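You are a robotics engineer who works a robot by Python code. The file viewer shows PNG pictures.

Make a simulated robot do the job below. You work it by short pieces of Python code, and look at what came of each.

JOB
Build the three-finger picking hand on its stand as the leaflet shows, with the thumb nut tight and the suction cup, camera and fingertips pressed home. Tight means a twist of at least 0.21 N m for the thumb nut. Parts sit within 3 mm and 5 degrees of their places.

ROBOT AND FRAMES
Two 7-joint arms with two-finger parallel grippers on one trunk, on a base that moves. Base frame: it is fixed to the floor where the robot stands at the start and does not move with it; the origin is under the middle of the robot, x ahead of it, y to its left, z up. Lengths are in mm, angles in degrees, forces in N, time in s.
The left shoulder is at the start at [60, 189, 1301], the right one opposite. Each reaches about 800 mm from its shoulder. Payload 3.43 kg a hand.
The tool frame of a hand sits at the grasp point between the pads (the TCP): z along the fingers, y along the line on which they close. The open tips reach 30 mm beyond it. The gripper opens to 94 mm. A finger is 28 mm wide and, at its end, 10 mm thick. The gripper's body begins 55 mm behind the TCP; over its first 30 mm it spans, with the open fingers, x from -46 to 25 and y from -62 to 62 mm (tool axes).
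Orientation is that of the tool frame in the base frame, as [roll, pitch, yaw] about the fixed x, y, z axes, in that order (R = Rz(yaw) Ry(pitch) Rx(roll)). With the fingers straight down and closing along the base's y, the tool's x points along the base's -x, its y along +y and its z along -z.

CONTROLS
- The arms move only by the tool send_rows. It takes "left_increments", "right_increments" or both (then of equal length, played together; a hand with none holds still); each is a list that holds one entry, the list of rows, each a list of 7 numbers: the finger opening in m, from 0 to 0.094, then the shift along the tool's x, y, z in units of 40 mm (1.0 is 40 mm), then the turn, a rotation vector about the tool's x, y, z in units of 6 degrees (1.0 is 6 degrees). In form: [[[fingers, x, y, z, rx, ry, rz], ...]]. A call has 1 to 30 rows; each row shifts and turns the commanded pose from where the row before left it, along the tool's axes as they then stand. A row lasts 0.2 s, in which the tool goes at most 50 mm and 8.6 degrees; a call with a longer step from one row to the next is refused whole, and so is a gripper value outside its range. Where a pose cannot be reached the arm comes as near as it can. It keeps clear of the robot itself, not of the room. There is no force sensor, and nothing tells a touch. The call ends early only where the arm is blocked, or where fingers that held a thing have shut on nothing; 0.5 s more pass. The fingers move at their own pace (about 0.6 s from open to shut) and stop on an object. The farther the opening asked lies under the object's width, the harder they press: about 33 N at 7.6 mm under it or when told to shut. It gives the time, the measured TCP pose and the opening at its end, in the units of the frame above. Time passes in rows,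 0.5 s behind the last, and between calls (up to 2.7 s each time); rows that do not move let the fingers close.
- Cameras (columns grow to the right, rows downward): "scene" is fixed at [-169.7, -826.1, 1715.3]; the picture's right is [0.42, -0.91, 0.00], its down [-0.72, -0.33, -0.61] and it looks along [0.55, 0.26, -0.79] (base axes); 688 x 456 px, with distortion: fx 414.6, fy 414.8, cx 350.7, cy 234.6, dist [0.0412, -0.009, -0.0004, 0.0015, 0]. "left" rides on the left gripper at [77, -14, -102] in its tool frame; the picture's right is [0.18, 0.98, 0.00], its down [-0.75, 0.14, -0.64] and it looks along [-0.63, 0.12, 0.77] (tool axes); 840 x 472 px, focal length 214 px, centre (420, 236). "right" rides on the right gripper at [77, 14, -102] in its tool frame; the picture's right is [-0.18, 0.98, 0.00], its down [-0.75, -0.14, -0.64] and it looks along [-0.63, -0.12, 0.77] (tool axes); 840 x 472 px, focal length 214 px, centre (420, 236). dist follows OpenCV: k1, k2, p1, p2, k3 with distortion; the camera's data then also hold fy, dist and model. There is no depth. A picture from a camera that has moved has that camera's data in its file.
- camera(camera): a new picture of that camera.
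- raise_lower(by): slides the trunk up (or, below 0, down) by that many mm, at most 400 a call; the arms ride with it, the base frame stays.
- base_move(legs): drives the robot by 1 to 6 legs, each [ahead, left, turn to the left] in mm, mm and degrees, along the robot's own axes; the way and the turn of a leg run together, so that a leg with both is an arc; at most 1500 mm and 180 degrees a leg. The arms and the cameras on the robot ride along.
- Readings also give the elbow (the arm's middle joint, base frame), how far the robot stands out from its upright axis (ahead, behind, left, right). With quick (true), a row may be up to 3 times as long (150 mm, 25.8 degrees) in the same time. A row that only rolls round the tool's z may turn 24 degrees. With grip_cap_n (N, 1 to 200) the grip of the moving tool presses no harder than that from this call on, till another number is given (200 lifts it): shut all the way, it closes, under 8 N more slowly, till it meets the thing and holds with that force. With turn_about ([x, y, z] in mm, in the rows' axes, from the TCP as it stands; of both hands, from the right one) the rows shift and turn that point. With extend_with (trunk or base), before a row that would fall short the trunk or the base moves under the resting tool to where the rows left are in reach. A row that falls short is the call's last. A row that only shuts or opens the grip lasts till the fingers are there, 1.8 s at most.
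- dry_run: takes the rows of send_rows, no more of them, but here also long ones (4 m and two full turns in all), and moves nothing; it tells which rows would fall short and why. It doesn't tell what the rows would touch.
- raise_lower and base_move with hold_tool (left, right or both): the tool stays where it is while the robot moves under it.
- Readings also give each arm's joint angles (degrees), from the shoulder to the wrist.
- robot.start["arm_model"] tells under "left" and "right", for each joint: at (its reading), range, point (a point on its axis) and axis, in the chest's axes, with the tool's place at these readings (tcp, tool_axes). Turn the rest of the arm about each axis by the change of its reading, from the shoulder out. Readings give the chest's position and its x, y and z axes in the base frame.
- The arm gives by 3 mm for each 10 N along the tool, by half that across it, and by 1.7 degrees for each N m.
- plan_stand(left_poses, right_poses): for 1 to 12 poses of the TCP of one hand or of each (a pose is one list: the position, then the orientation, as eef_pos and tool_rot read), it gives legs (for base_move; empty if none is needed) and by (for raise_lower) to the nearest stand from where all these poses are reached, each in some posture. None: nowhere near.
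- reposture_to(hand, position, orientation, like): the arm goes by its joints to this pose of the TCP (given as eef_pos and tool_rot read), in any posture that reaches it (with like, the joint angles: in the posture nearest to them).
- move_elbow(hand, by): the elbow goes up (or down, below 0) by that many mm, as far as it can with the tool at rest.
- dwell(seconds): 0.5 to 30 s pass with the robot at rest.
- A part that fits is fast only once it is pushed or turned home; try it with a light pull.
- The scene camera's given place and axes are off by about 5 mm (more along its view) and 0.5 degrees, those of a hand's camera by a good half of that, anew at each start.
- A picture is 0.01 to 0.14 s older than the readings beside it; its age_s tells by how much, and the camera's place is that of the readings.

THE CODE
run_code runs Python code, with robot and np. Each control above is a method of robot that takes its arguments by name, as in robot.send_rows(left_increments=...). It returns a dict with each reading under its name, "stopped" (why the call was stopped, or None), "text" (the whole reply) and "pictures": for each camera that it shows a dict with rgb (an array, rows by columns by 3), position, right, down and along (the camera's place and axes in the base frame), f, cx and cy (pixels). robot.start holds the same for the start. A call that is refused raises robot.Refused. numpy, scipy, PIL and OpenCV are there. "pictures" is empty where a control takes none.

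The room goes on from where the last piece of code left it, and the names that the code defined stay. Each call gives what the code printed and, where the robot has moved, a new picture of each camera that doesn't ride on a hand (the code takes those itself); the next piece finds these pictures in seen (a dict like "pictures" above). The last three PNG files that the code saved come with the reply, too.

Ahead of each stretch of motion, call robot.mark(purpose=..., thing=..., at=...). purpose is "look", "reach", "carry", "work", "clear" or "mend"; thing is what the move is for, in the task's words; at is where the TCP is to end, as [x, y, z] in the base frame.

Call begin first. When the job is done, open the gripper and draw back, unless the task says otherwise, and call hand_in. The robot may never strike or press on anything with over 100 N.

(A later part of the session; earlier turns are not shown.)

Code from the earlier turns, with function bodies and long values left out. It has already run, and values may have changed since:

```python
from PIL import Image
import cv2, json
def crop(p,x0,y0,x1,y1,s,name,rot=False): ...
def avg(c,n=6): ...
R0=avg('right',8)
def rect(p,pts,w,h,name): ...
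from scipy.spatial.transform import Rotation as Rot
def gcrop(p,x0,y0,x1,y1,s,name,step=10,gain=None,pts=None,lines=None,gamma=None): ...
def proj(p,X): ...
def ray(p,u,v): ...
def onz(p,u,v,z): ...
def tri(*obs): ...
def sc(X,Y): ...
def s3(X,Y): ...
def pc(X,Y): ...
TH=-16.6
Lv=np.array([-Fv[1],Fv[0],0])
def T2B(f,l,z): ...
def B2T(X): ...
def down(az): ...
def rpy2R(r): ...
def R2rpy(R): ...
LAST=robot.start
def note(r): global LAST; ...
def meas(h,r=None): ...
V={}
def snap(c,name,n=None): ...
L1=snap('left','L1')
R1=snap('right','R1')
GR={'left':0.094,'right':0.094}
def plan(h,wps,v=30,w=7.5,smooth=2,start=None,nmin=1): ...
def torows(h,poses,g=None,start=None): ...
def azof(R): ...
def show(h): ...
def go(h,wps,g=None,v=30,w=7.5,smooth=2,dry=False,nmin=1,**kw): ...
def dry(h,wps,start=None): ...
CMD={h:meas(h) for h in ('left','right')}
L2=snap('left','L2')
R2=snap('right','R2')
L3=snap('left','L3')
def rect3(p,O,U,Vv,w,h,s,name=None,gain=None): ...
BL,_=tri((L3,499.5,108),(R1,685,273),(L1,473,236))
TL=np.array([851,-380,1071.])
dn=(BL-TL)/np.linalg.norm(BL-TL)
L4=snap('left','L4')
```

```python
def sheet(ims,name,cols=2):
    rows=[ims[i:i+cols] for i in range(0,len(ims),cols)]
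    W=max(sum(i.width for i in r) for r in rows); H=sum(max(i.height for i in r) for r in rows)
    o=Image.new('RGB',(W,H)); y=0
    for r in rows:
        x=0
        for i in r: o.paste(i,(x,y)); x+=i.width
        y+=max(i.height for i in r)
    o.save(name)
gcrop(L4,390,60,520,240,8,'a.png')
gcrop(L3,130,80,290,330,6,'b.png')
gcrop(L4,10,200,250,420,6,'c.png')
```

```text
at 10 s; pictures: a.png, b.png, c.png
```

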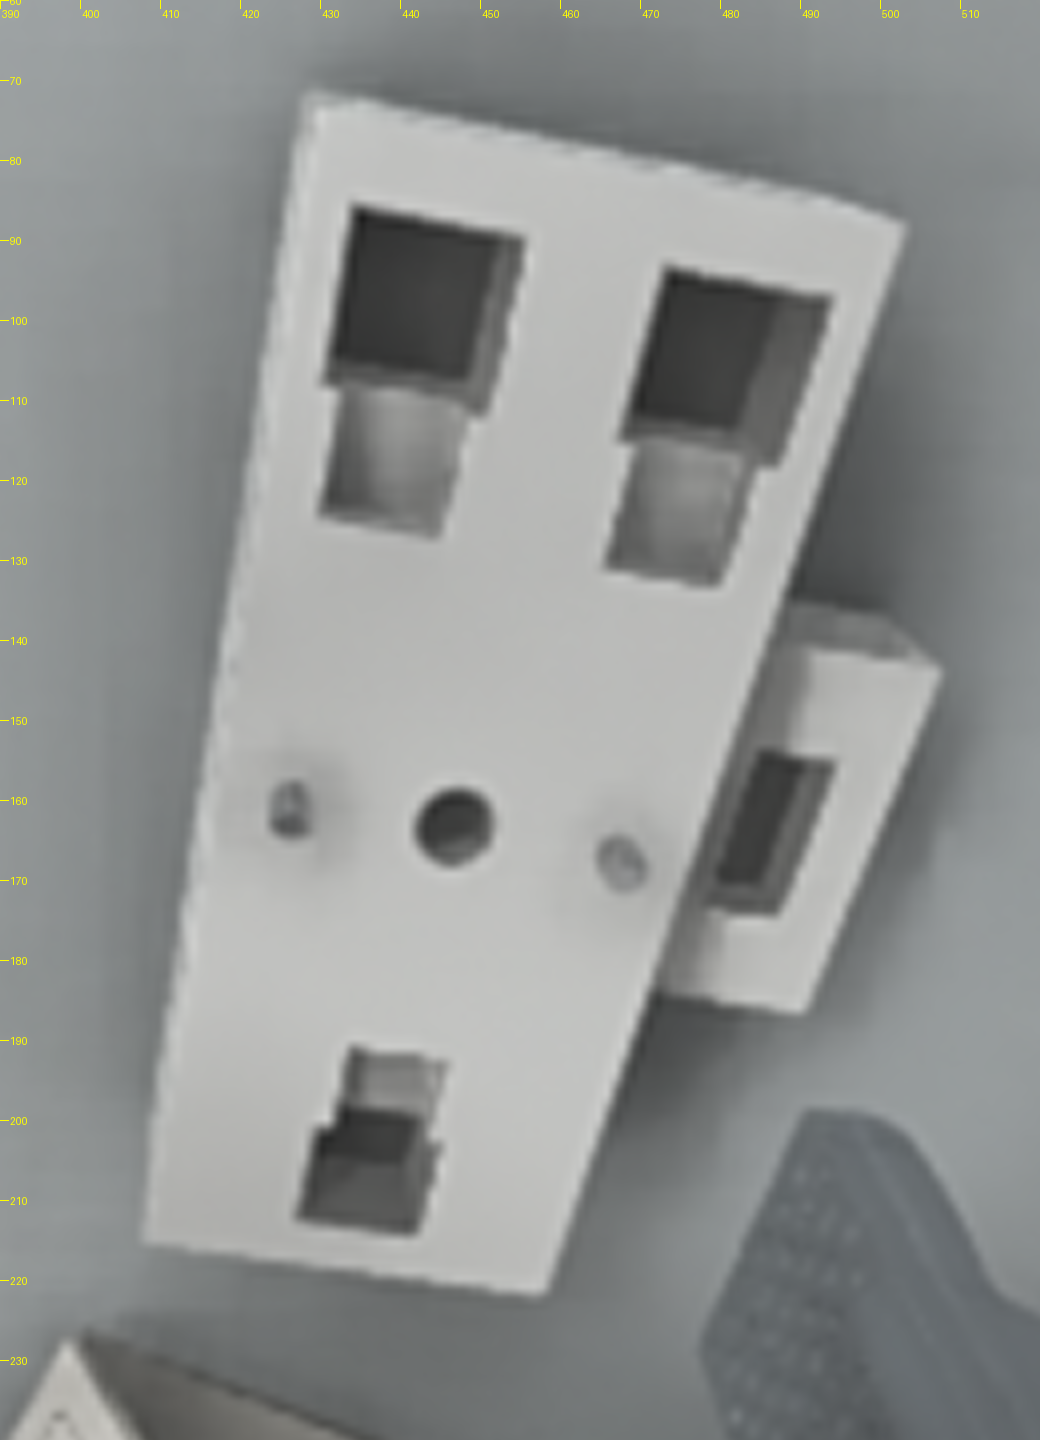

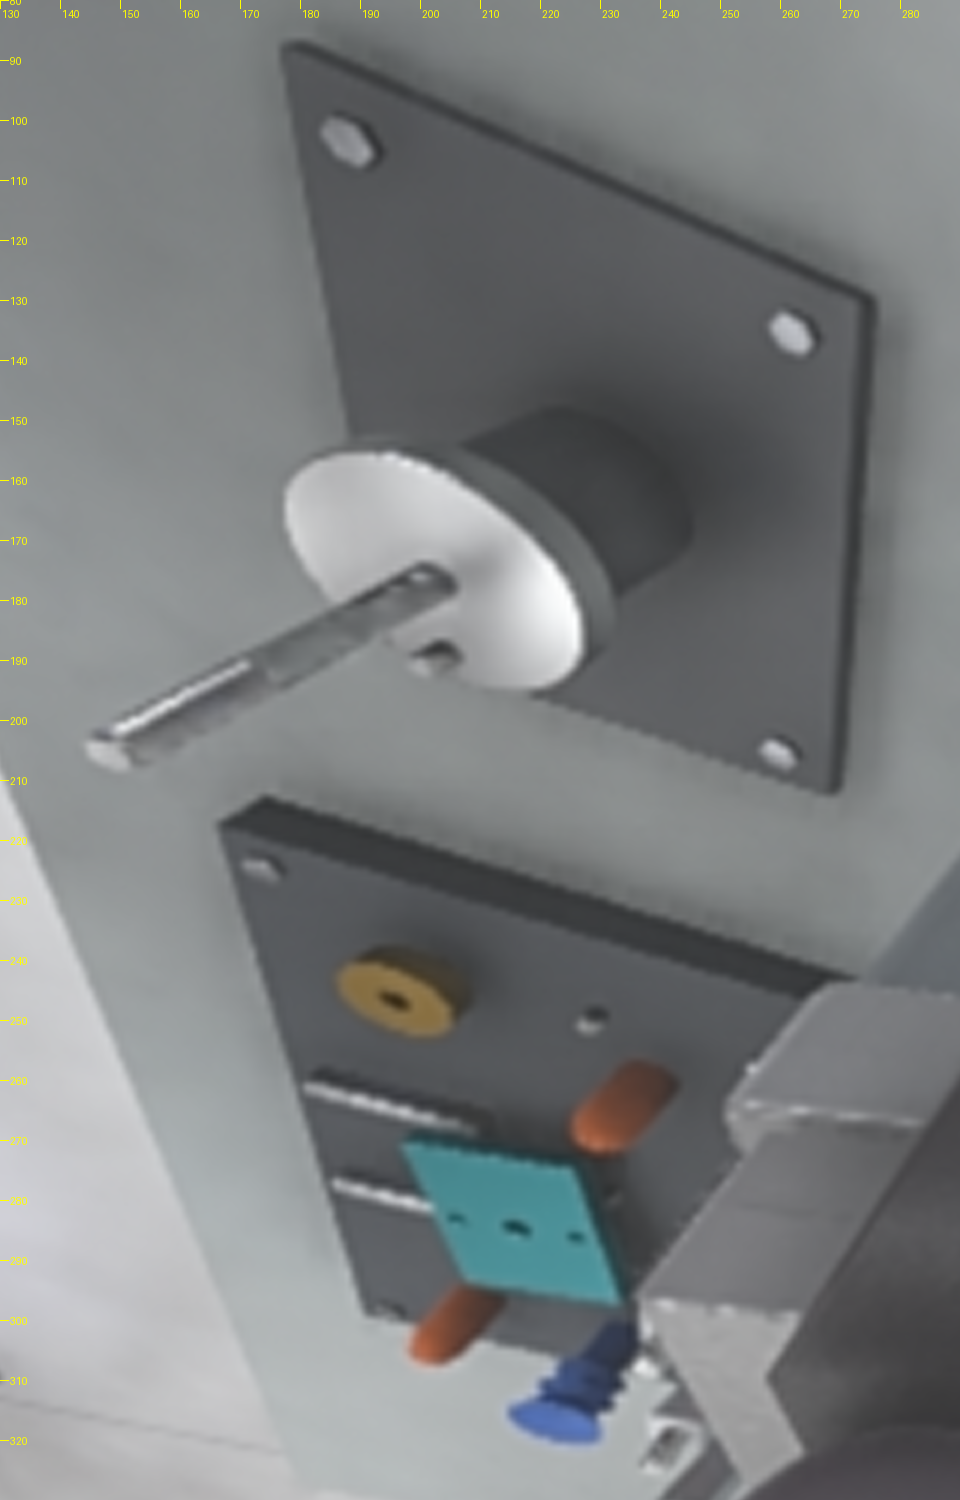

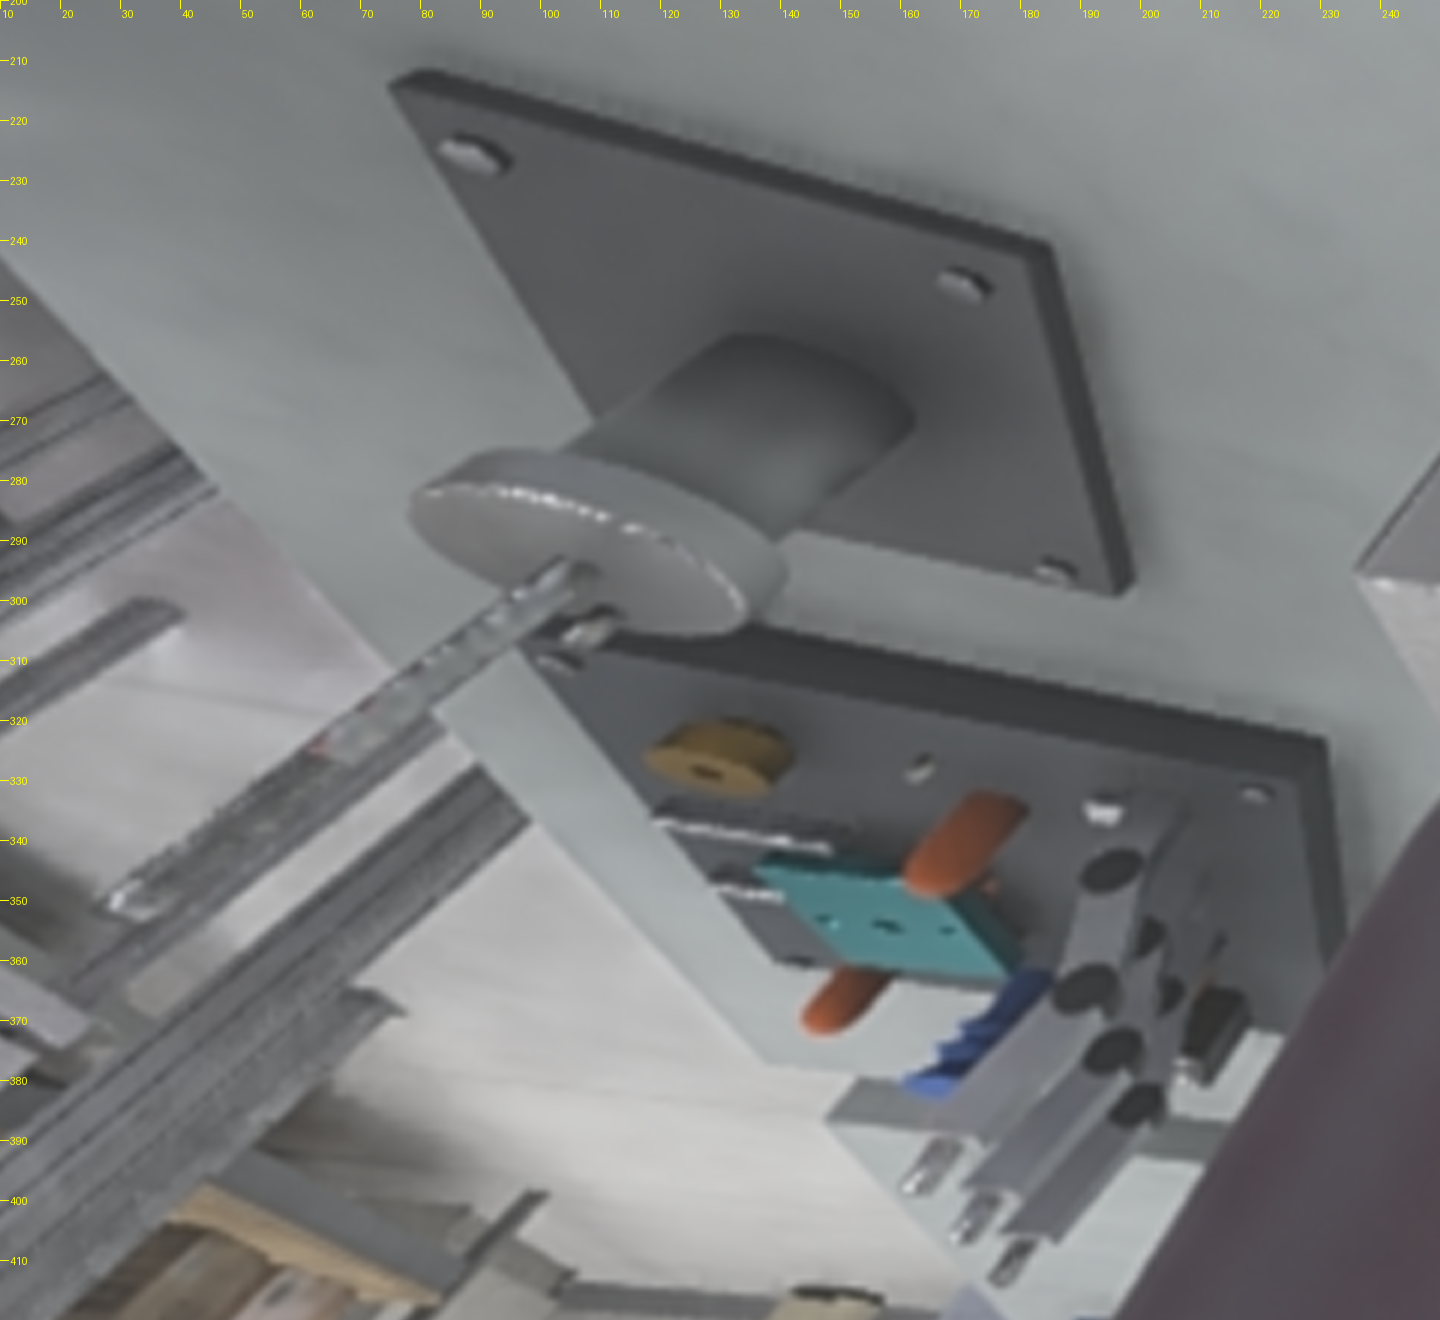

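```python
gcrop(L2,340,20,480,150,8,'a.png')
gcrop(R2,430,170,780,310,5,'b.png')
gcrop(L3,490,0,650,120,8,'c.png')
```

```text
at 10 s; pictures: a.png, b.png, c.png
```

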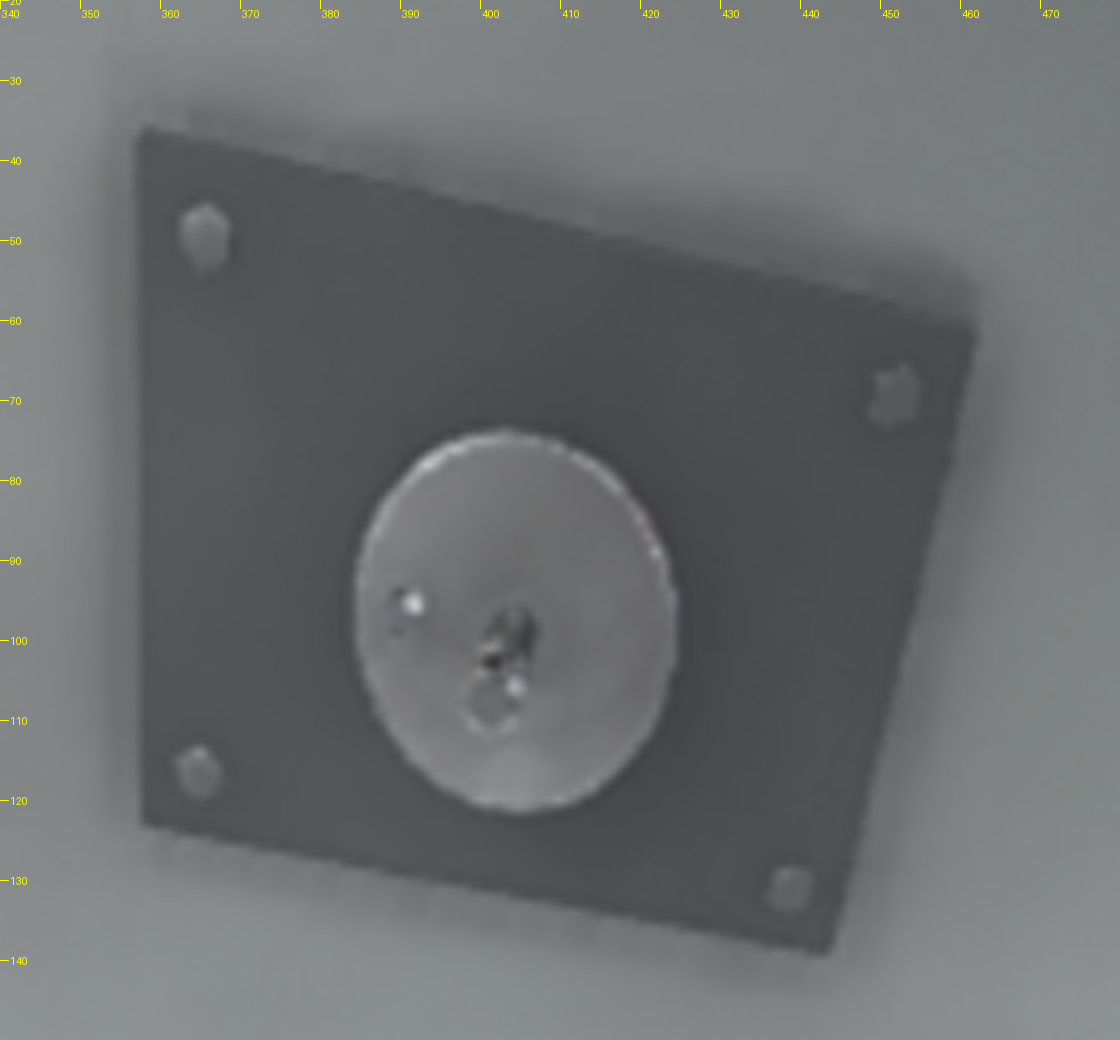

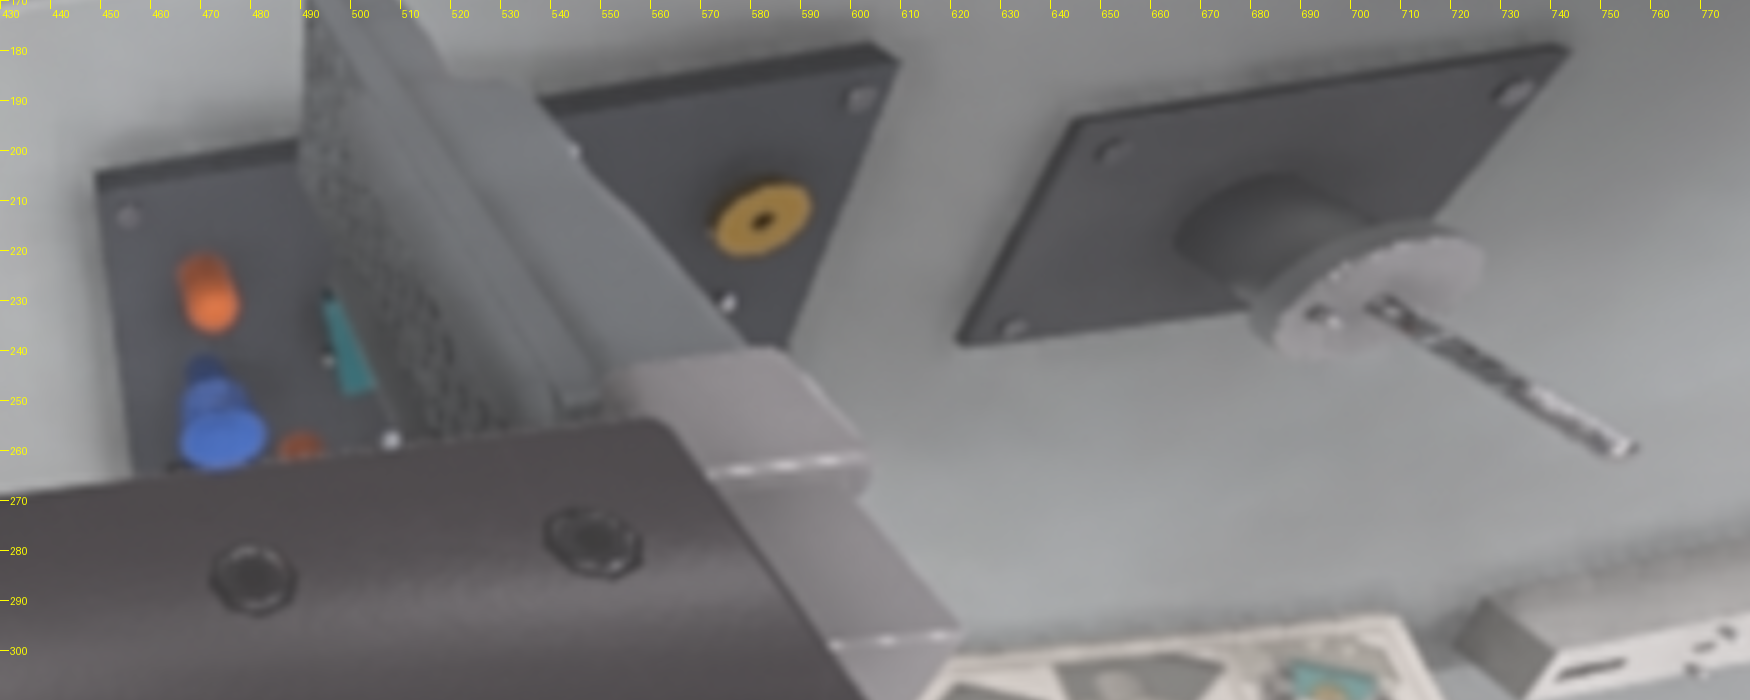

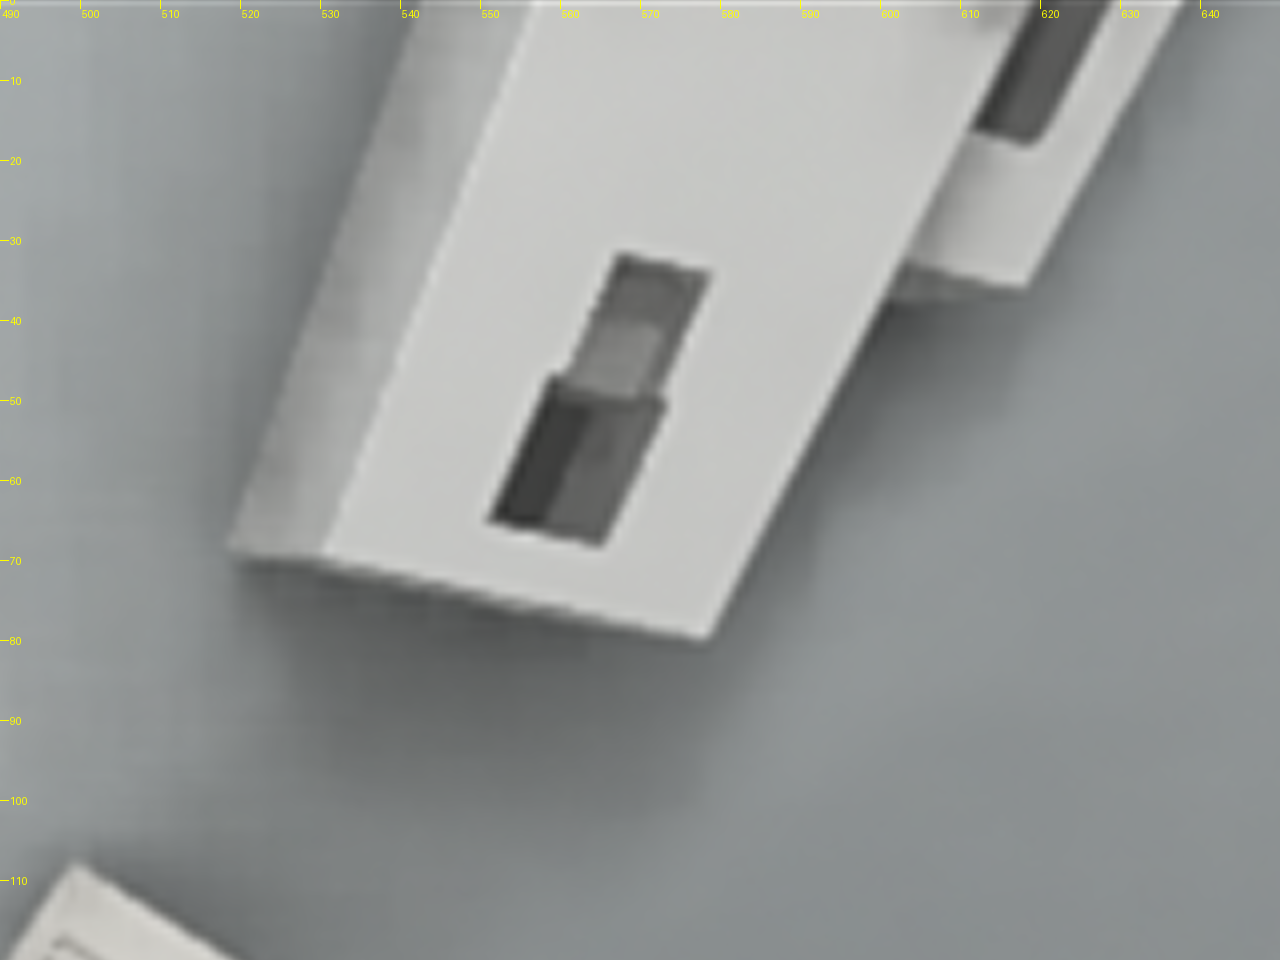

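```python
gcrop(L1,285,160,575,325,6,'a.png',gain=(20,170))
gcrop(R0,265,155,570,325,6,'b.png',gain=(20,190))
```

```text
at 10 s; pictures: a.png, b.png
```

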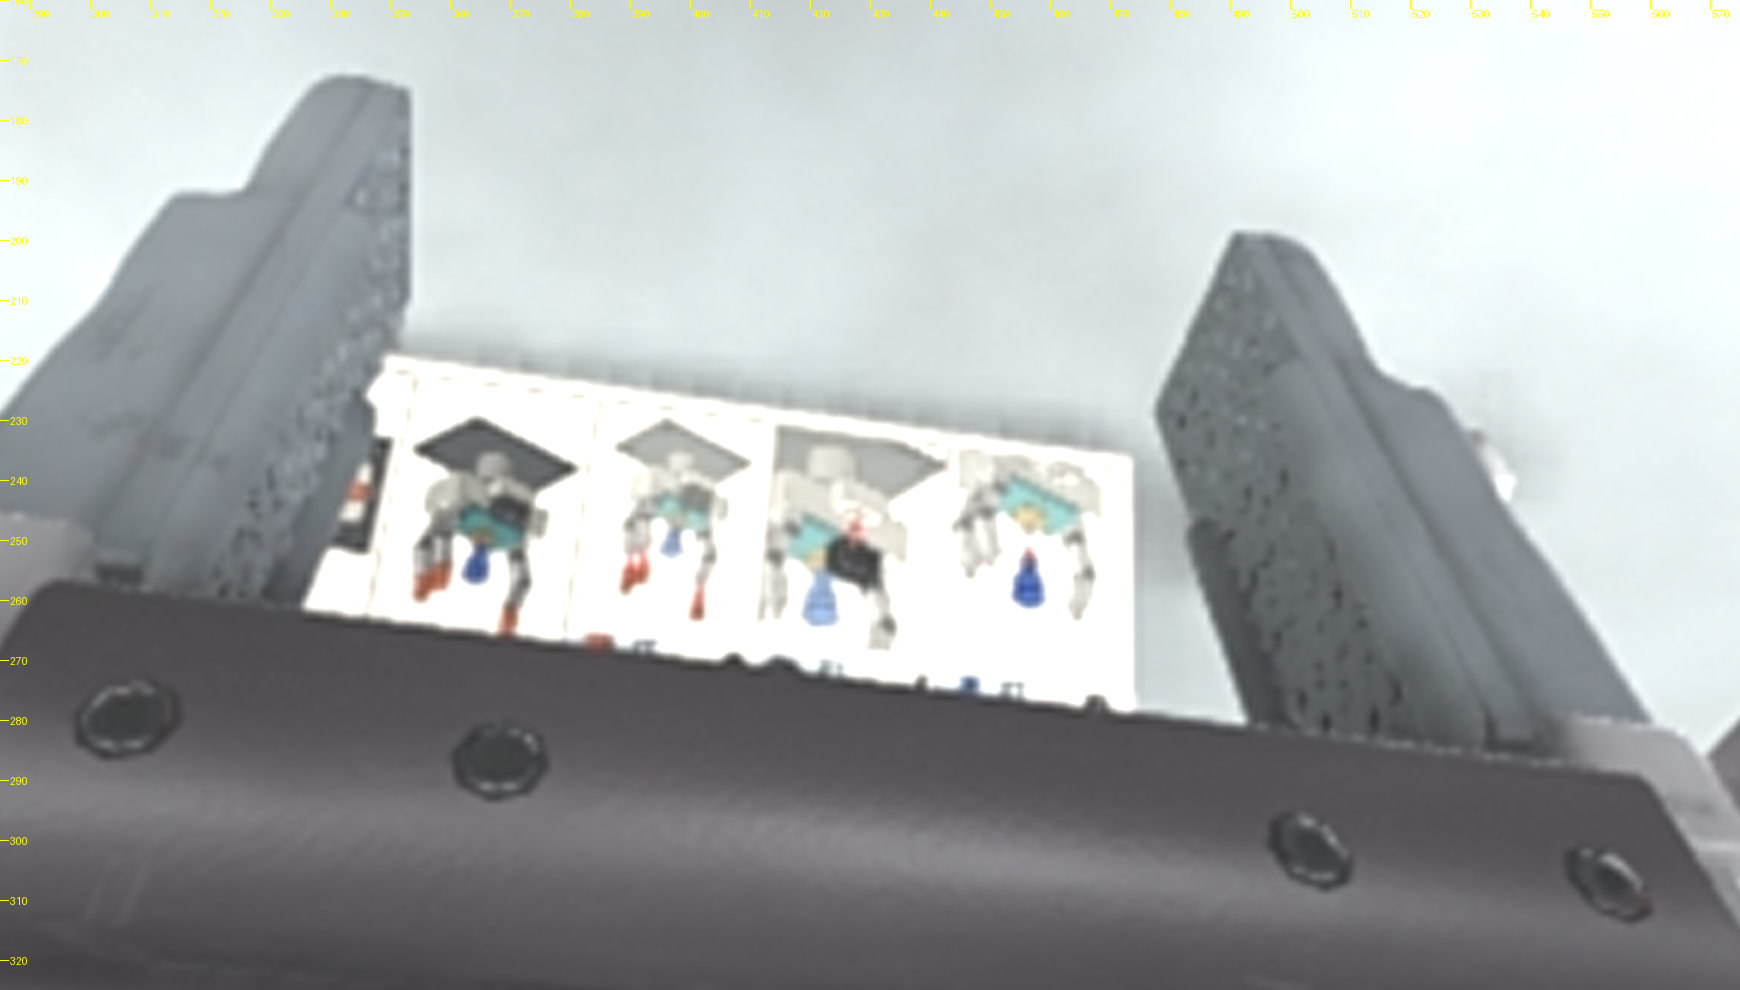

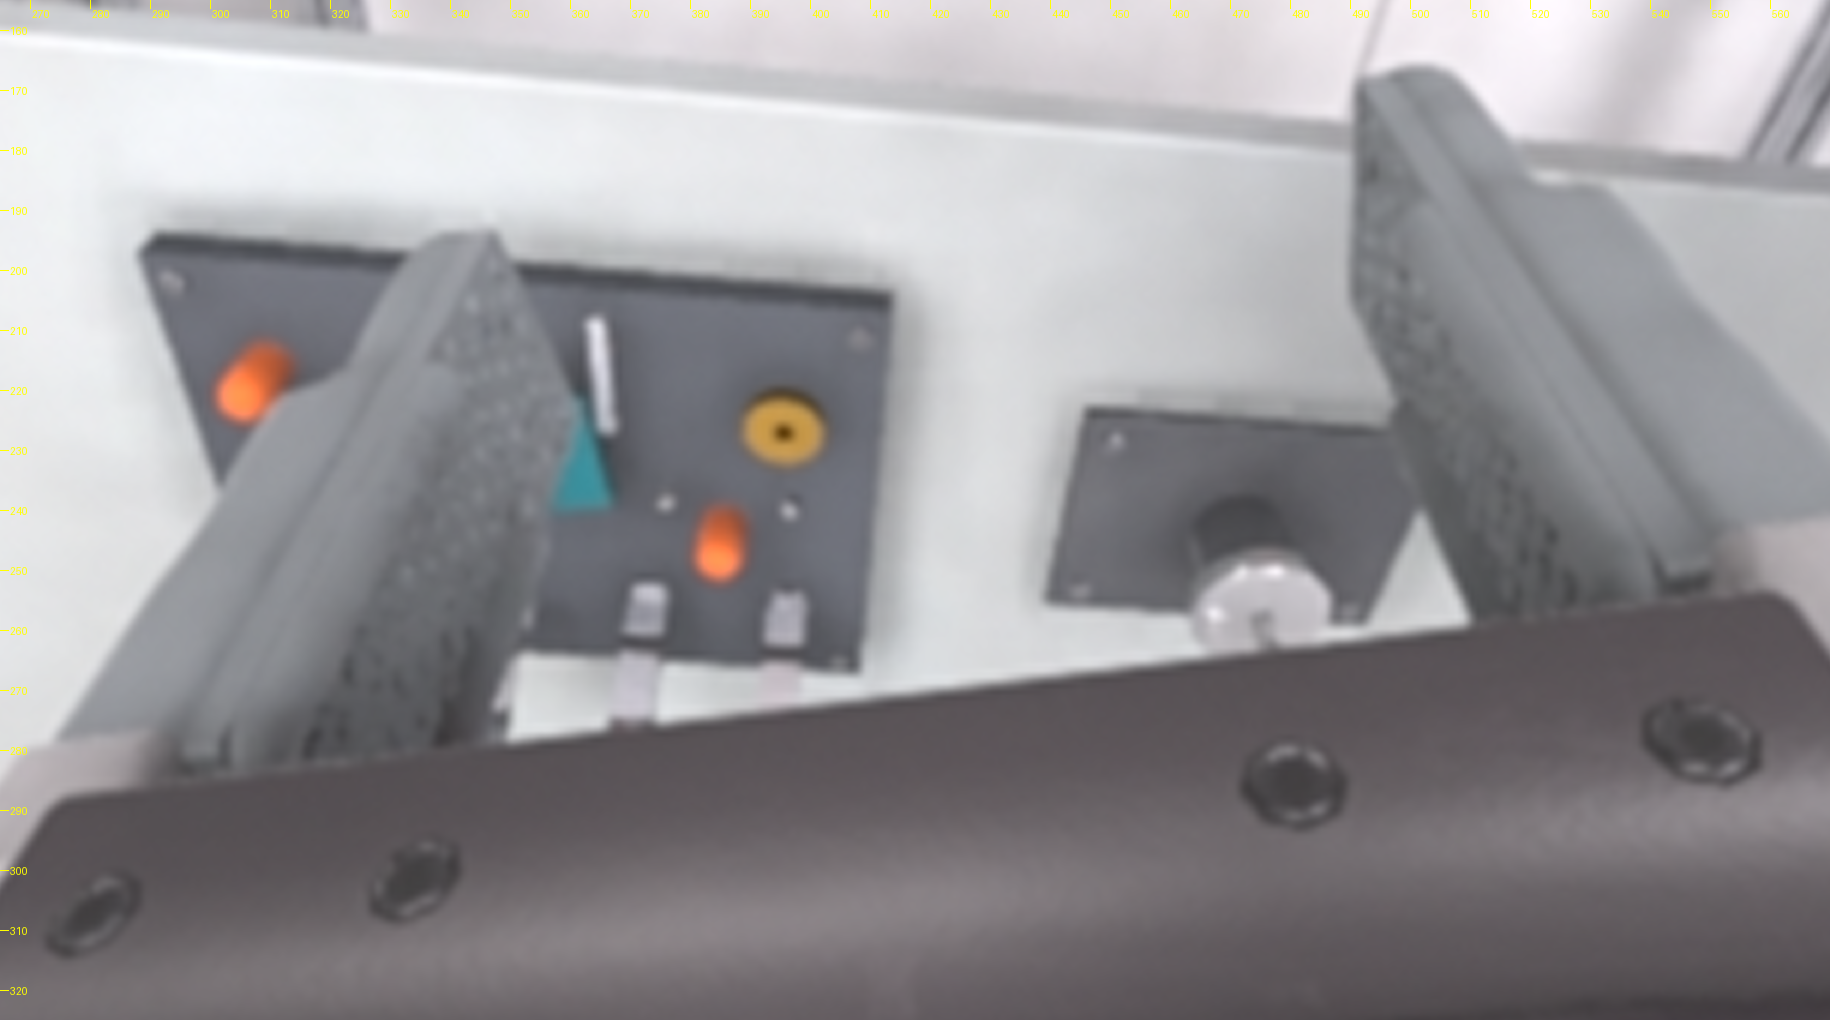

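```python
class Store:
    def __init__(s): s.v={}; s.m={}; s.s={}; s.rec=None
    def add(s,n,m,sg,reset=False):
        if n in s.v and not reset: return
        m=np.atleast_1d(np.array(m,float)); s.v[n]=m.copy(); s.m[n]=m.copy(); s.s[n]=np.ones(len(m))*sg
    def __getitem__(s,n):
        if s.rec is not None: s.rec.add(n)
        v=s.v[n]; return v[0] if len(v)==1 else v
Q=Store(); BL_={}
def rv(v): return cv2.Rodrigues(np.radians(np.asarray(v,float)))[0]
def Rz(a):
    a=np.radians(a); c,s=np.cos(a),np.sin(a); return np.array([[c,-s,0],[s,c,0],[0,0,1.]])
def orth(M): u,_,vt=np.linalg.svd(M); return u@vt
NOM={'left':(np.array([77.3,-14.3,-102]),orth(np.array([[.183,.9831,0],[-.7539,.1404,-.6418],[-.631,.1175,.7669]]).T)),
     'right':(np.array([77.3,14.3,-102]),orth(np.array([[-.183,.9831,0],[-.7539,-.1404,-.6418],[-.631,-.1175,.7669]]).T))}
for h in NOM:
    Q.add('mt_'+h,np.zeros(6),np.array([3,3,3,.5,.5,.5])); Q.add('in_'+h,np.zeros(3),np.array([.002,.3,.3]))
Q.add('mt_scene',np.zeros(6),np.array([8,8,8,.6,.6,.6])); Q.add('in_scene',np.zeros(3),np.array([.002,.3,.3]))
def giventool(p):
    Rc=orth(np.array([p['right'],p['down'],p['along']]).T); t,Rm=NOM[p['cam']]
    R=Rc@Rm.T; return p['position']-R@t,R
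def regview(n,base):
    p=V[n]; p['name']=n; p['base']=base
    if p['cam']!='scene':
        p['T']=giventool(p); Q.add('v_'+n,np.zeros(6),np.array([1,1,1,.12,.12,.12]))
        Q.add('b_%d'%base,np.zeros(3),np.array([3,3,.3]))
def toolpose(n):
    p=V[n]; t,R=p['T']; d=Q['v_'+n]; b=Q['b_%d'%p['base']]; B=Rz(b[2]); c=np.array([380,-470,0.])
    return B@(t+d[:3]-c)+c+[b[0],b[1],0],B@rv(d[3:])@R
def mount(h):
    t,R=NOM[h]; d=Q['mt_'+h]; return t+d[:3],R@rv(d[3:])
def cam(n,tool=False):
    p=V[n]; h=p['cam']; k=Q['in_'+h]
    if h=='scene':
        d=Q['mt_scene']; R=orth(np.array([p['right'],p['down'],p['along']]).T)@rv(d[3:]); t=p['position']+d[:3]
    else:
        t,R=mount(h)
        if not tool: T,W=toolpose(n); t=T+W@t; R=W@R
    o=dict(rgb=p['rgb'],position=t,right=R[:,0],down=R[:,1],along=R[:,2],f=p['f']*(1+k[0]),cx=p['cx']+k[1],cy=p['cy']+k[2])
    if h=='scene': o['fy']=p['fy']*(1+k[0]); o['dist']=p['dist']
    return o
PT={}
def free(n,x0=None,sg=50): Q.add('p_'+n,x0,sg); PT[n]=lambda:Q['p_'+n]
OB={}
def obs(view,c,d,sg=0.35,tool=False):
    x0,y0,s=c; key=(view,tool); o=OB.setdefault(key,{})
    for n,q in d.items(): o[n]=(x0+q[0]/s,y0+q[1]/s,q[2] if len(q)>2 else sg)
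    def f():
        A=np.array(list(o.values())); return ((proj(cam(view,tool),np.array([PT[n]() for n in o]))-A[:,:2])/A[:,2:]).ravel()
    BL_[('pts',view,tool)]=f
def solve(only=None,iters=5,blocks=None,verbose=True):
    bl=[]
    for k,f in BL_.items():
        if blocks is not None and not blocks(k): continue
        Q.rec=set(); f(); dep=[n for n in Q.rec if only is None or n in only]; Q.rec=None
        if dep: bl.append((k,f,dep))
    names=sorted({n for _,_,d in bl for n in d}); off={}; N=0
    for n in names: off[n]=N; N+=len(Q.v[n])
    for it in range(iters):
        H=np.zeros((N,N)); g=np.zeros(N); c=0; m=0
        for n in names:
            i=np.arange(off[n],off[n]+len(Q.v[n])); H[i,i]+=1/Q.s[n]**2; g[i]+=(Q.v[n]-Q.m[n])/Q.s[n]**2
        for k,f,dep in bl:
            r=f(); J=[]; ix=[]
            for n in dep:
                for j in range(len(Q.v[n])):
                    e=min(1e-3,Q.s[n][j]*1e-2); Q.v[n][j]+=e; J.append((f()-r)/e); Q.v[n][j]-=e; ix.append(off[n]+j)
            J=np.array(J).T; w=np.minimum(1,1.5/np.maximum(np.abs(r),1e-9)) if it>0 else np.ones(len(r))
            H[np.ix_(ix,ix)]+=J.T@(J*w[:,None]); g[ix]+=J.T@(w*r); c+=(r*r).sum(); m+=len(r)
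        d=-np.linalg.solve(H,g)
        for n in names: Q.v[n]+=d[off[n]:off[n]+len(Q.v[n])]
    sd=np.sqrt(np.diag(np.linalg.inv(H)))
    for n in names: SD[n]=sd[off[n]:off[n]+len(Q.v[n])]
    if verbose: print('rms',np.sqrt(c/m).round(2),'n',m,'par',N)
SD={}
def pr(*ns):
    for n in ns: print(n,Q.v[n].round(4 if n.startswith('in_') else 2).tolist(),'+-',SD[n].round(2).tolist() if n in SD else None)
def resid(th=0.8,views=None):
    for (v,t),o in OB.items():
        if views and v not in views: continue
        s=''
        for n,(u,w,_) in o.items():
            e=proj(cam(v,t),PT[n]())-[u,w]
            if np.abs(e).max()>th: s+=f' {n}{e.round(1)}'
        if s: print(v,s)
for n in ('S0','L0','R0'): regview(n,0)
for n in ('L1','R1','L2','R2','L3','L4'): regview(n,1)
Q.add('b_1',np.zeros(3),np.array([.01,.01,.001]),True)
Q.add('zt',810,20)
Q.add('st',[385,-470,TH],np.array([30,30,5])); Q.add('std',[53,73,5,43,63,7],10); Q.add('stud',120,20)
def ST(f,l,z): s=Q['st']; return Rz(s[2])@np.array([f,l,z+Q['zt']])+[s[0],s[1],0]
Q.add('tr',[290,-748,TH],np.array([30,30,5])); Q.add('trd',[98,132,14,88,122,16],10)
def TR(f,l,z): s=Q['tr']; return Rz(s[2])@np.array([f,l,z+Q['zt']])+[s[0],s[1],0]
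for nm,(a,b) in dict(NL=(-1,1),NR=(-1,-1),FL=(1,1),FR=(1,-1)).items():
    for pre,F,d in (('s',ST,'std'),('t',TR,'trd')):
        PT[pre+'T'+nm]=lambda a=a,b=b,F=F,d=d:F(a*Q[d][0],b*Q[d][1],Q[d][2])
        PT[pre+'B'+nm]=lambda a=a,b=b,F=F,d=d:F(a*Q[d][0],b*Q[d][1],0)
        PT[pre+'S'+nm]=lambda a=a,b=b,F=F,d=d:F(a*Q[d][3],b*Q[d][4],Q[d][5])
    PT['pl'+nm]=lambda a=a,b=b:PL(a*Q['pld'][0],b*Q['pld'][1])
PT['stud']=lambda:ST(0,0,Q['stud'])
Q.add('pl',[265,-755,838,-5],np.array([30,30,20,15])); Q.add('pld',[27,38,19],10)
def PL(a,b,z=0): s=Q['pl']; return Rz(s[3])@np.array([a,b,z])+s[:3]
PT['plC']=lambda:PL(0,0); PT['plN']=lambda:PL(-Q['pld'][2],0); PT['plF']=lambda:PL(Q['pld'][2],0)
free('nut',[266,-640,836]); free('leafBL',[740,-336,811])
for i in range(3):
    free(f'dU{i}',T2B(580,-540-50*i,880)); free(f'dL{i}',T2B(560,-540-50*i,845))
for k in 'RML': free('lens'+k,T2B(560,-730,850))
# palm: local x toward the ledge, local y toward the two sockets, z from its top
Q.add('pa',[770,-240,0],np.array([30,30,5])); Q.add('pad',[27.5,61,34],10); Q.add('sock',[14,8,39,54,6,27],5); Q.add('ledge',[47,23,-12],10); Q.add('slot',[33,42,10],5)
def PA(a,b,z=0): s=Q['pa']; return Rz(s[2])@np.array([a,b,z+Q['zt']+Q['pad'][2]])+[s[0],s[1],0]
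PALM={'C':lambda:(0,0,0)}
for a,an in ((1,'p'),(-1,'m')):
    for b,bn in ((1,'p'),(-1,'m')):
        PALM['T'+an+bn]=lambda a=a,b=b:(a*Q['pad'][0],b*Q['pad'][1],0)
        PALM['B'+an+bn]=lambda a=a,b=b:(a*Q['pad'][0],b*Q['pad'][1],-Q['pad'][2])
    for sn,(c,d) in dict(A=(-1,1),B=(1,1),C=(0,-1)).items():
        PALM[sn+'o'+an]=lambda a=a,c=c,d=d:(c*Q['sock'][0]+a*Q['sock'][1],d*Q['sock'][3],0)
        PALM[sn+'i'+an]=lambda a=a,c=c,d=d:(c*Q['sock'][0]+a*Q['sock'][1],d*Q['sock'][2],0)
        PALM[sn+'t'+an]=lambda a=a,c=c,d=d:(c*Q['sock'][0]+a*Q['sock'][4],d*Q['sock'][5],0)
    PALM['L'+an]=lambda a=a:(Q['ledge'][0],a*Q['ledge'][1],Q['ledge'][2])
    PALM['Si'+an]=lambda a=a:(Q['slot'][0],a*Q['slot'][2],Q['ledge'][2])
    PALM['So'+an]=lambda a=a:(Q['slot'][1],a*Q['slot'][2],Q['ledge'][2])
for k,f in PALM.items(): PT['p'+k]=lambda f=f:PA(*f())
obs('L0',(0,0,6),dict(sSNR=(853,240),sSNL=(1388,498),sSFL=(1398,775),sTNR=(798,161),sTFL=(1452,826),sBNL=(1457,473),tTFL=(582,619),tBFL=(639,610),tSFL=(505,560),dU0=(140,507),dL0=(282,435)))
obs('L1',(355,30,10),dict(sTNR=(118,97),sTNL=(1008,308),sTFL=(858,996),sTFR=(106,853),sSNR=(188,210),sSNL=(921,384),sSFL=(812,920),sSFR=(171,792)))
obs('L1',(110,0,8),dict(nut=(1379,177),plC=(774,212),plN=(707,64),plF=(837,350),plFR=(651,399),plFL=(1067,404),plNL=(914,12),plNR=(452,5),tSFL=(1648,1012),tSFR=(505,803),tTFR=(488,848),tTFL=(1707,1066),dU0=(1470,1003),dL0=(1523,898),dU1=(1166,948),dL1=(1233,845),dU2=(851,890),dL2=(932,787),lensR=(393,671),lensM=(458,683),lensL=(523,695)))
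obs('L2',(340,20,8),dict(sTNR=(137,127),sTNL=(977,325),sTFL=(830,955),sTFR=(141,825),sSNR=(205,237),sSNL=(894,396),sSFL=(790,889),sSFR=(199,772),stud=(491,705,.6)))
obs('L2',(60,0,6),dict(nut=(1166,83),plC=(621,116),plF=(688,241),plFR=(526,285),plFL=(899,288),tSFL=(1444,818),tSFR=(439,639),tTFL=(1496,860),dU0=(1273,818),dL0=(1325,722),dU1=(1001,772),dL1=(1069,677),dU2=(717,720),dL2=(802,626),lensR=(313,526),lensM=(372,537),lensL=(432,548)))
obs('L3',(130,80,6),dict(sSNL=(347,142),sSFL=(790,333),sSFR=(777,752),sTNL=(281,46),sBFL=(877,297),stud=(107,752),tTNL=(218,825),tBNL=(268,796),tSNL=(260,868),nut=(395,999),plC=(516,1227),plN=(457,1218),plF=(576,1237),plNL=(402,1143),plFL=(574,1168),plFR=(622,1305),plNR=(465,1282)))
obs('L4',(10,200,6),dict(sSNL=(470,157),sSFL=(959,286),sSFR=(1051,573),sTNL=(388,86),sBNL=(425,68),sBFL=(1053,243),sTFR=(1117,598),sBFR=(1136,582),nut=(708,772),plC=(888,926),plF=(948,930),tBFL=(1326,738),tSFL=(1255,795),dL0=(1111,871),dU0=(1085,989),dU1=(1113,1051),dU2=(1137,1104)))
obs('R0',(280,180,6),dict(nut=(694,283),sSNR=(1027,291),sSFR=(989,441),sSFL=(1260,461),tSNL=(769,188),tSNR=(81,131),tSFL=(749,513),sTFR=(954,453),tTFL=(770,523),plFL=(524,358)))
obs('R1',(590,150,6),dict(sSNL=(625,128),sSNR=(205,197),sSFR=(120,396),stud=(697,485,.6),sTNL=(677,86),pTmm=(738,770),pTpm=(708,834),pTmp=(1108,684),pC=(896,765),leafBL=(571,739)),.45)
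obs('R2',(430,170,5),dict(nut=(763,221),sSNL=(1516,91),sSNR=(1113,152),sSFR=(1016,329),sTNL=(1570,50),stud=(1625,451,.6),tSNL=(861,98),tSNR=(128,217),tTNL=(901,61),tBNL=(872,42),tBNR=(94,172),leafBL=(1399,615)),.45)
obs('S0',(270-.43,210-.43,7),dict(sSNR=(357,459),sSNL=(121,271),sSFL=(277,143),sSFR=(505,314),tSNL=(476,700),tSNR=(1069,1181),tSFR=(1372,786),nut=(607,654),plC=(906,801),plF=(933,756),plN=(880,846),plFL=(844,688),plFR=(1048,797),plNR=(979,923),lensL=(1249,745),lensM=(1281,768),lensR=(1313,791)))
obs('S0',(275,112,20),dict(pC=(627,435),pTmp=(220,430),pTmm=(892,640),pTpm=(1045,432),pTpp=(378,235),leafBL=(1103,890)))
obs('L4',(390,60,8),dict(pTpp=(908,224),pTpm=(546,1296),pTmm=(148,1243,.6),pC=(454,827),pAom=(353,204),pAop=(526,238),pAim=(323,384),pAip=(487,416),pAtm=(319,514),pAtp=(440,538),pBom=(666,266),pBop=(833,298),pBim=(618,440),pBip=(778,468),pBtm=(604,568),pBtp=(721,588),pCtm=(349,1046),pCtp=(449,1061),pCim=(314,1128),pCip=(444,1146),pCom=(295,1219),pCop=(418,1236),pLp=(943,668),pLm=(805,1014),pSip=(759,748),pSop=(836,761),pSom=(778,916),pSim=(704,905),leafBL=(67,1337)))
obs('L3',(490,0,8),dict(pTmm=(321,556),pTpm=(709,639),pBmm=(226,548),pCtm=(618,252),pCtp=(712,272),pCim=(551,373),pCip=(668,401),pCom=(487,521),pCop=(603,547),pLm=(1027,288),pSom=(1035,147),leafBL=(75,860)))
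Q.add('gs',[22,-63,20,38],10); Q.add('gt',[13.5,30,47.03],np.array([1.5,.4,.3]))
for a,an in ((1,'p'),(-1,'m')):
    PT['gi'+an]=lambda a=a:np.array([Q['gs'][0],a*Q['gs'][2],Q['gs'][1]]); PT['go'+an]=lambda a=a:np.array([Q['gs'][0],a*Q['gs'][3],Q['gs'][1]])
    PT['gn'+an]=lambda a=a:np.array([Q['gt'][0],a*Q['gt'][2],Q['gt'][1]]); PT['gf'+an]=lambda a=a:np.array([-Q['gt'][0],a*Q['gt'][2],Q['gt'][1]])
obs('L1',(285,160,6),dict(gom=(128,719),gim=(500,760),gip=(1310,850),gop=(1608,883),gnm=(411,88),gfm=(409,302,.6),gnp=(1234,231),gfp=(1154,410)),tool=True)
obs('R0',(265,155,6),dict(gom=(94,913),gim=(414,880),gip=(1294,785),gop=(1701,742),gnm=(495,229),gfm=(577,412,.7),gnp=(1355,76),gfp=(1351,298,.6)),tool=True)
solve(iters=8); resid()
pr(*[n for n in Q.v])
```

```text
rms 0.59 n 424 par 166
L3  plNL[-1.  -0.1]
S0  plFL[-0.8 -0.7]
mt_left [0.19, -1.87, -0.55, 0.72, 0.31, 0.05] +- [0.5, 0.26, 0.82, 0.09, 0.07, 0.06]
in_left [0.0002, 0.2423, 0.0895] +- [0.0, 0.23, 0.27]
mt_right [-3.11, -0.45, 3.23, -0.2, -0.1, -0.09] +- [0.49, 0.23, 0.8, 0.11, 0.09, 0.06]
in_right [-0.0003, 0.1143, -0.0648] +- [0.0, 0.27, 0.28]
mt_scene [-0.8, -1.55, 2.35, 0.45, 0.2, -0.9] +- [3.23, 3.34, 3.25, 0.15, 0.2, 0.14]
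in_scene [-0.0002, 0.0147, 0.0158] +- [0.0, 0.3, 0.3]
v_L0 [-0.13, 0.32, -0.01, 0.02, 0.05, -0.0] +- [0.89, 0.86, 0.86, 0.08, 0.1, 0.09]
b_0 [0.6, 0.2, 0.08] +- [1.12, 1.08, 0.12]
v_R0 [0.2, -0.3, 0.2, -0.03, -0.02, -0.02] +- [0.89, 0.86, 0.82, 0.1, 0.1, 0.1]
v_L1 [-0.07, -0.81, -1.24, -0.02, -0.0, 0.07] +- [0.69, 0.64, 0.64, 0.08, 0.1, 0.07]
b_1 [-0.0, -0.0, -0.0] +- [0.01, 0.01, 0.0]
v_R1 [0.18, 0.67, 0.81, 0.06, -0.03, -0.0] +- [0.84, 0.82, 0.87, 0.09, 0.09, 0.08]
v_L2 [-0.3, -0.17, -0.13, 0.03, -0.06, -0.01] +- [0.62, 0.58, 0.6, 0.08, 0.09, 0.07]
v_R2 [-0.42, 0.28, 1.0, 0.06, -0.02, 0.04] +- [0.81, 0.77, 0.78, 0.09, 0.09, 0.08]
v_L3 [1.06, -0.42, -0.94, 0.16, 0.03, -0.06] +- [0.63, 0.6, 0.57, 0.08, 0.08, 0.06]
v_L4 [-0.53, 0.45, 0.33, -0.09, 0.02, 0.02] +- [0.72, 0.71, 0.63, 0.08, 0.08, 0.06]
zt [800.2] +- [0.97]
st [379.44, -472.37, -15.93] +- [0.62, 0.55, 0.09]
std [54.08, 73.97, 6.47, 41.92, 61.91, 10.06] +- [0.13, 0.17, 0.29, 0.12, 0.14, 0.25]
stud [130.79] +- [0.44]
tr [300.19, -750.58, -15.94] +- [0.73, 0.69, 0.09]
trd [99.37, 134.58, 15.04, 88.81, 123.58, 17.99] +- [0.26, 0.32, 0.41, 0.24, 0.28, 0.36]
pl [271.05, -755.46, 831.26, -6.4] +- [0.74, 0.73, 1.03, 0.18]
pld [26.05, 39.8, 18.89] +- [0.14, 0.2, 0.17]
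p_nut [277.43, -643.29, 829.69] +- [0.7, 0.64, 1.02]
p_leafBL [741.62, -333.73, 805.66] +- [0.79, 0.74, 1.18]
p_dU0 [404.23, -667.64, 873.62] +- [0.69, 0.73, 1.03]
p_dL0 [390.02, -663.46, 841.42] +- [0.7, 0.74, 1.06]
p_dU1 [387.93, -725.2, 873.54] +- [0.73, 0.82, 1.09]
p_dL1 [374.32, -723.07, 838.74] +- [0.98, 5.2, 7.44]
p_dU2 [371.29, -782.66, 873.33] +- [0.76, 0.93, 1.12]
p_dL2 [357.62, -782.32, 836.8] +- [0.83, 5.16, 6.12]
p_lensR [327.5, -874.82, 841.43] +- [0.86, 1.13, 1.27]
p_lensM [330.75, -863.04, 841.73] +- [0.85, 1.11, 1.27]
p_lensL [334.05, -851.15, 841.92] +- [0.84, 1.1, 1.28]
pa [775.12, -229.97, 1.61] +- [0.78, 0.74, 0.1]
pad [27.91, 61.89, 35.6] +- [0.18, 0.22, 0.6]
sock [14.99, 8.26, 40.58, 55.16, 6.31, 29.01] +- [0.1, 0.08, 0.17, 0.21, 0.12, 0.15]
ledge [54.04, 21.8, -14.24] +- [0.36, 0.2, 0.45]
slot [36.03, 45.72, 9.92] +- [0.33, 0.34, 0.15]
gs [23.96, -63.03, 21.33, 38.81] +- [0.55, 0.73, 0.25, 0.45]
gt [13.45, 29.95, 47.24] +- [0.15, 0.39, 0.25]
at 10 s; pictures: none, as the robot has not moved
```

```python
BIAS={h:(np.zeros(3),np.eye(3)) for h in NOM}
def setbias(n,rot=True):
    h=V[n]['cam']; t,R=toolpose(n); c,C=CMD[h]
    BIAS[h]=(t-c,R@C.T if rot else BIAS[h][1]); print('tool',n,t,'az',azof(R).round(2),'bias',t-c,np.degrees(Rot.from_matrix(R@C.T).as_rotvec()))
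def gob(h,wps,**kw):
    b,B=BIAS[h]
    return go(h,[(np.array(w[0],float)-b,None if w[1] is None else B.T@w[1])+tuple(w[2:]) for w in wps],**kw)
print(toolpose('L3')[0]-[650,-385,1020], V['L3']['T'][0]-[650,-385,1020], V['L4']['T'][0]-CMD['left'][0])
setbias('L4')
print(onz(cam('L4'),390+885/8,60+612/8,800.2),PA(54,21.8,-35.6))
gp=PA(13,0,0.5); print(gp)
robot.mark(purpose='reach',thing='palm of the picking hand',at=gp.tolist())
gob('left',[(gp+[0,0,42],down(91.6))],v=22)
L5=snap('left','L5'); regview('L5',1)
def palmlines(F=PA):
    P_=lambda *k:[F(*PALM[n]()) for n in k]
    L=[P_('Tpp','Tpm','Tmm','Tmp','Tpp'),P_('Sip','Sop','Som','Sim','Sip'),P_('Lp','Lm')]
    for s in 'ABC': L.append(P_(s+'om',s+'op',s+'ip',s+'im',s+'om')); L.append(P_(s+'tm',s+'tp'))
    L.append([F(4.7*np.cos(a),4.7*np.sin(a),0) for a in np.linspace(0,6.29,20)])
    return L
gcrop(cam('L5'),300,40,600,290,5,'a.png',lines=palmlines())
```

```text
[-1.01  0.16 -0.98] [-2.07  0.58 -0.05] [-1.56  0.6   0.22]
tool L4 [ 752.91 -240.95  925.55] az 90.07 bias [-2.09  1.05  0.55] [-0.26  0.09  0.07]
[ 827.7  -206.12  800.2 ] [ 828.49 -206.66  800.2 ]
[ 788.12 -229.6   836.3 ]
left t 10.9 meas [ 778.5 -232.1  891.8] [179.9, -0.2, 91.0] err [-11.7  -1.5  14. ] [-0.06 -0.01 -0.53] w 94.1 J [6.2, 87.1, -3.3, 40.5, -0.2, 55.7, -78.4] chest z 1230.6
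at 11 s; pictures: scene, a.png
```

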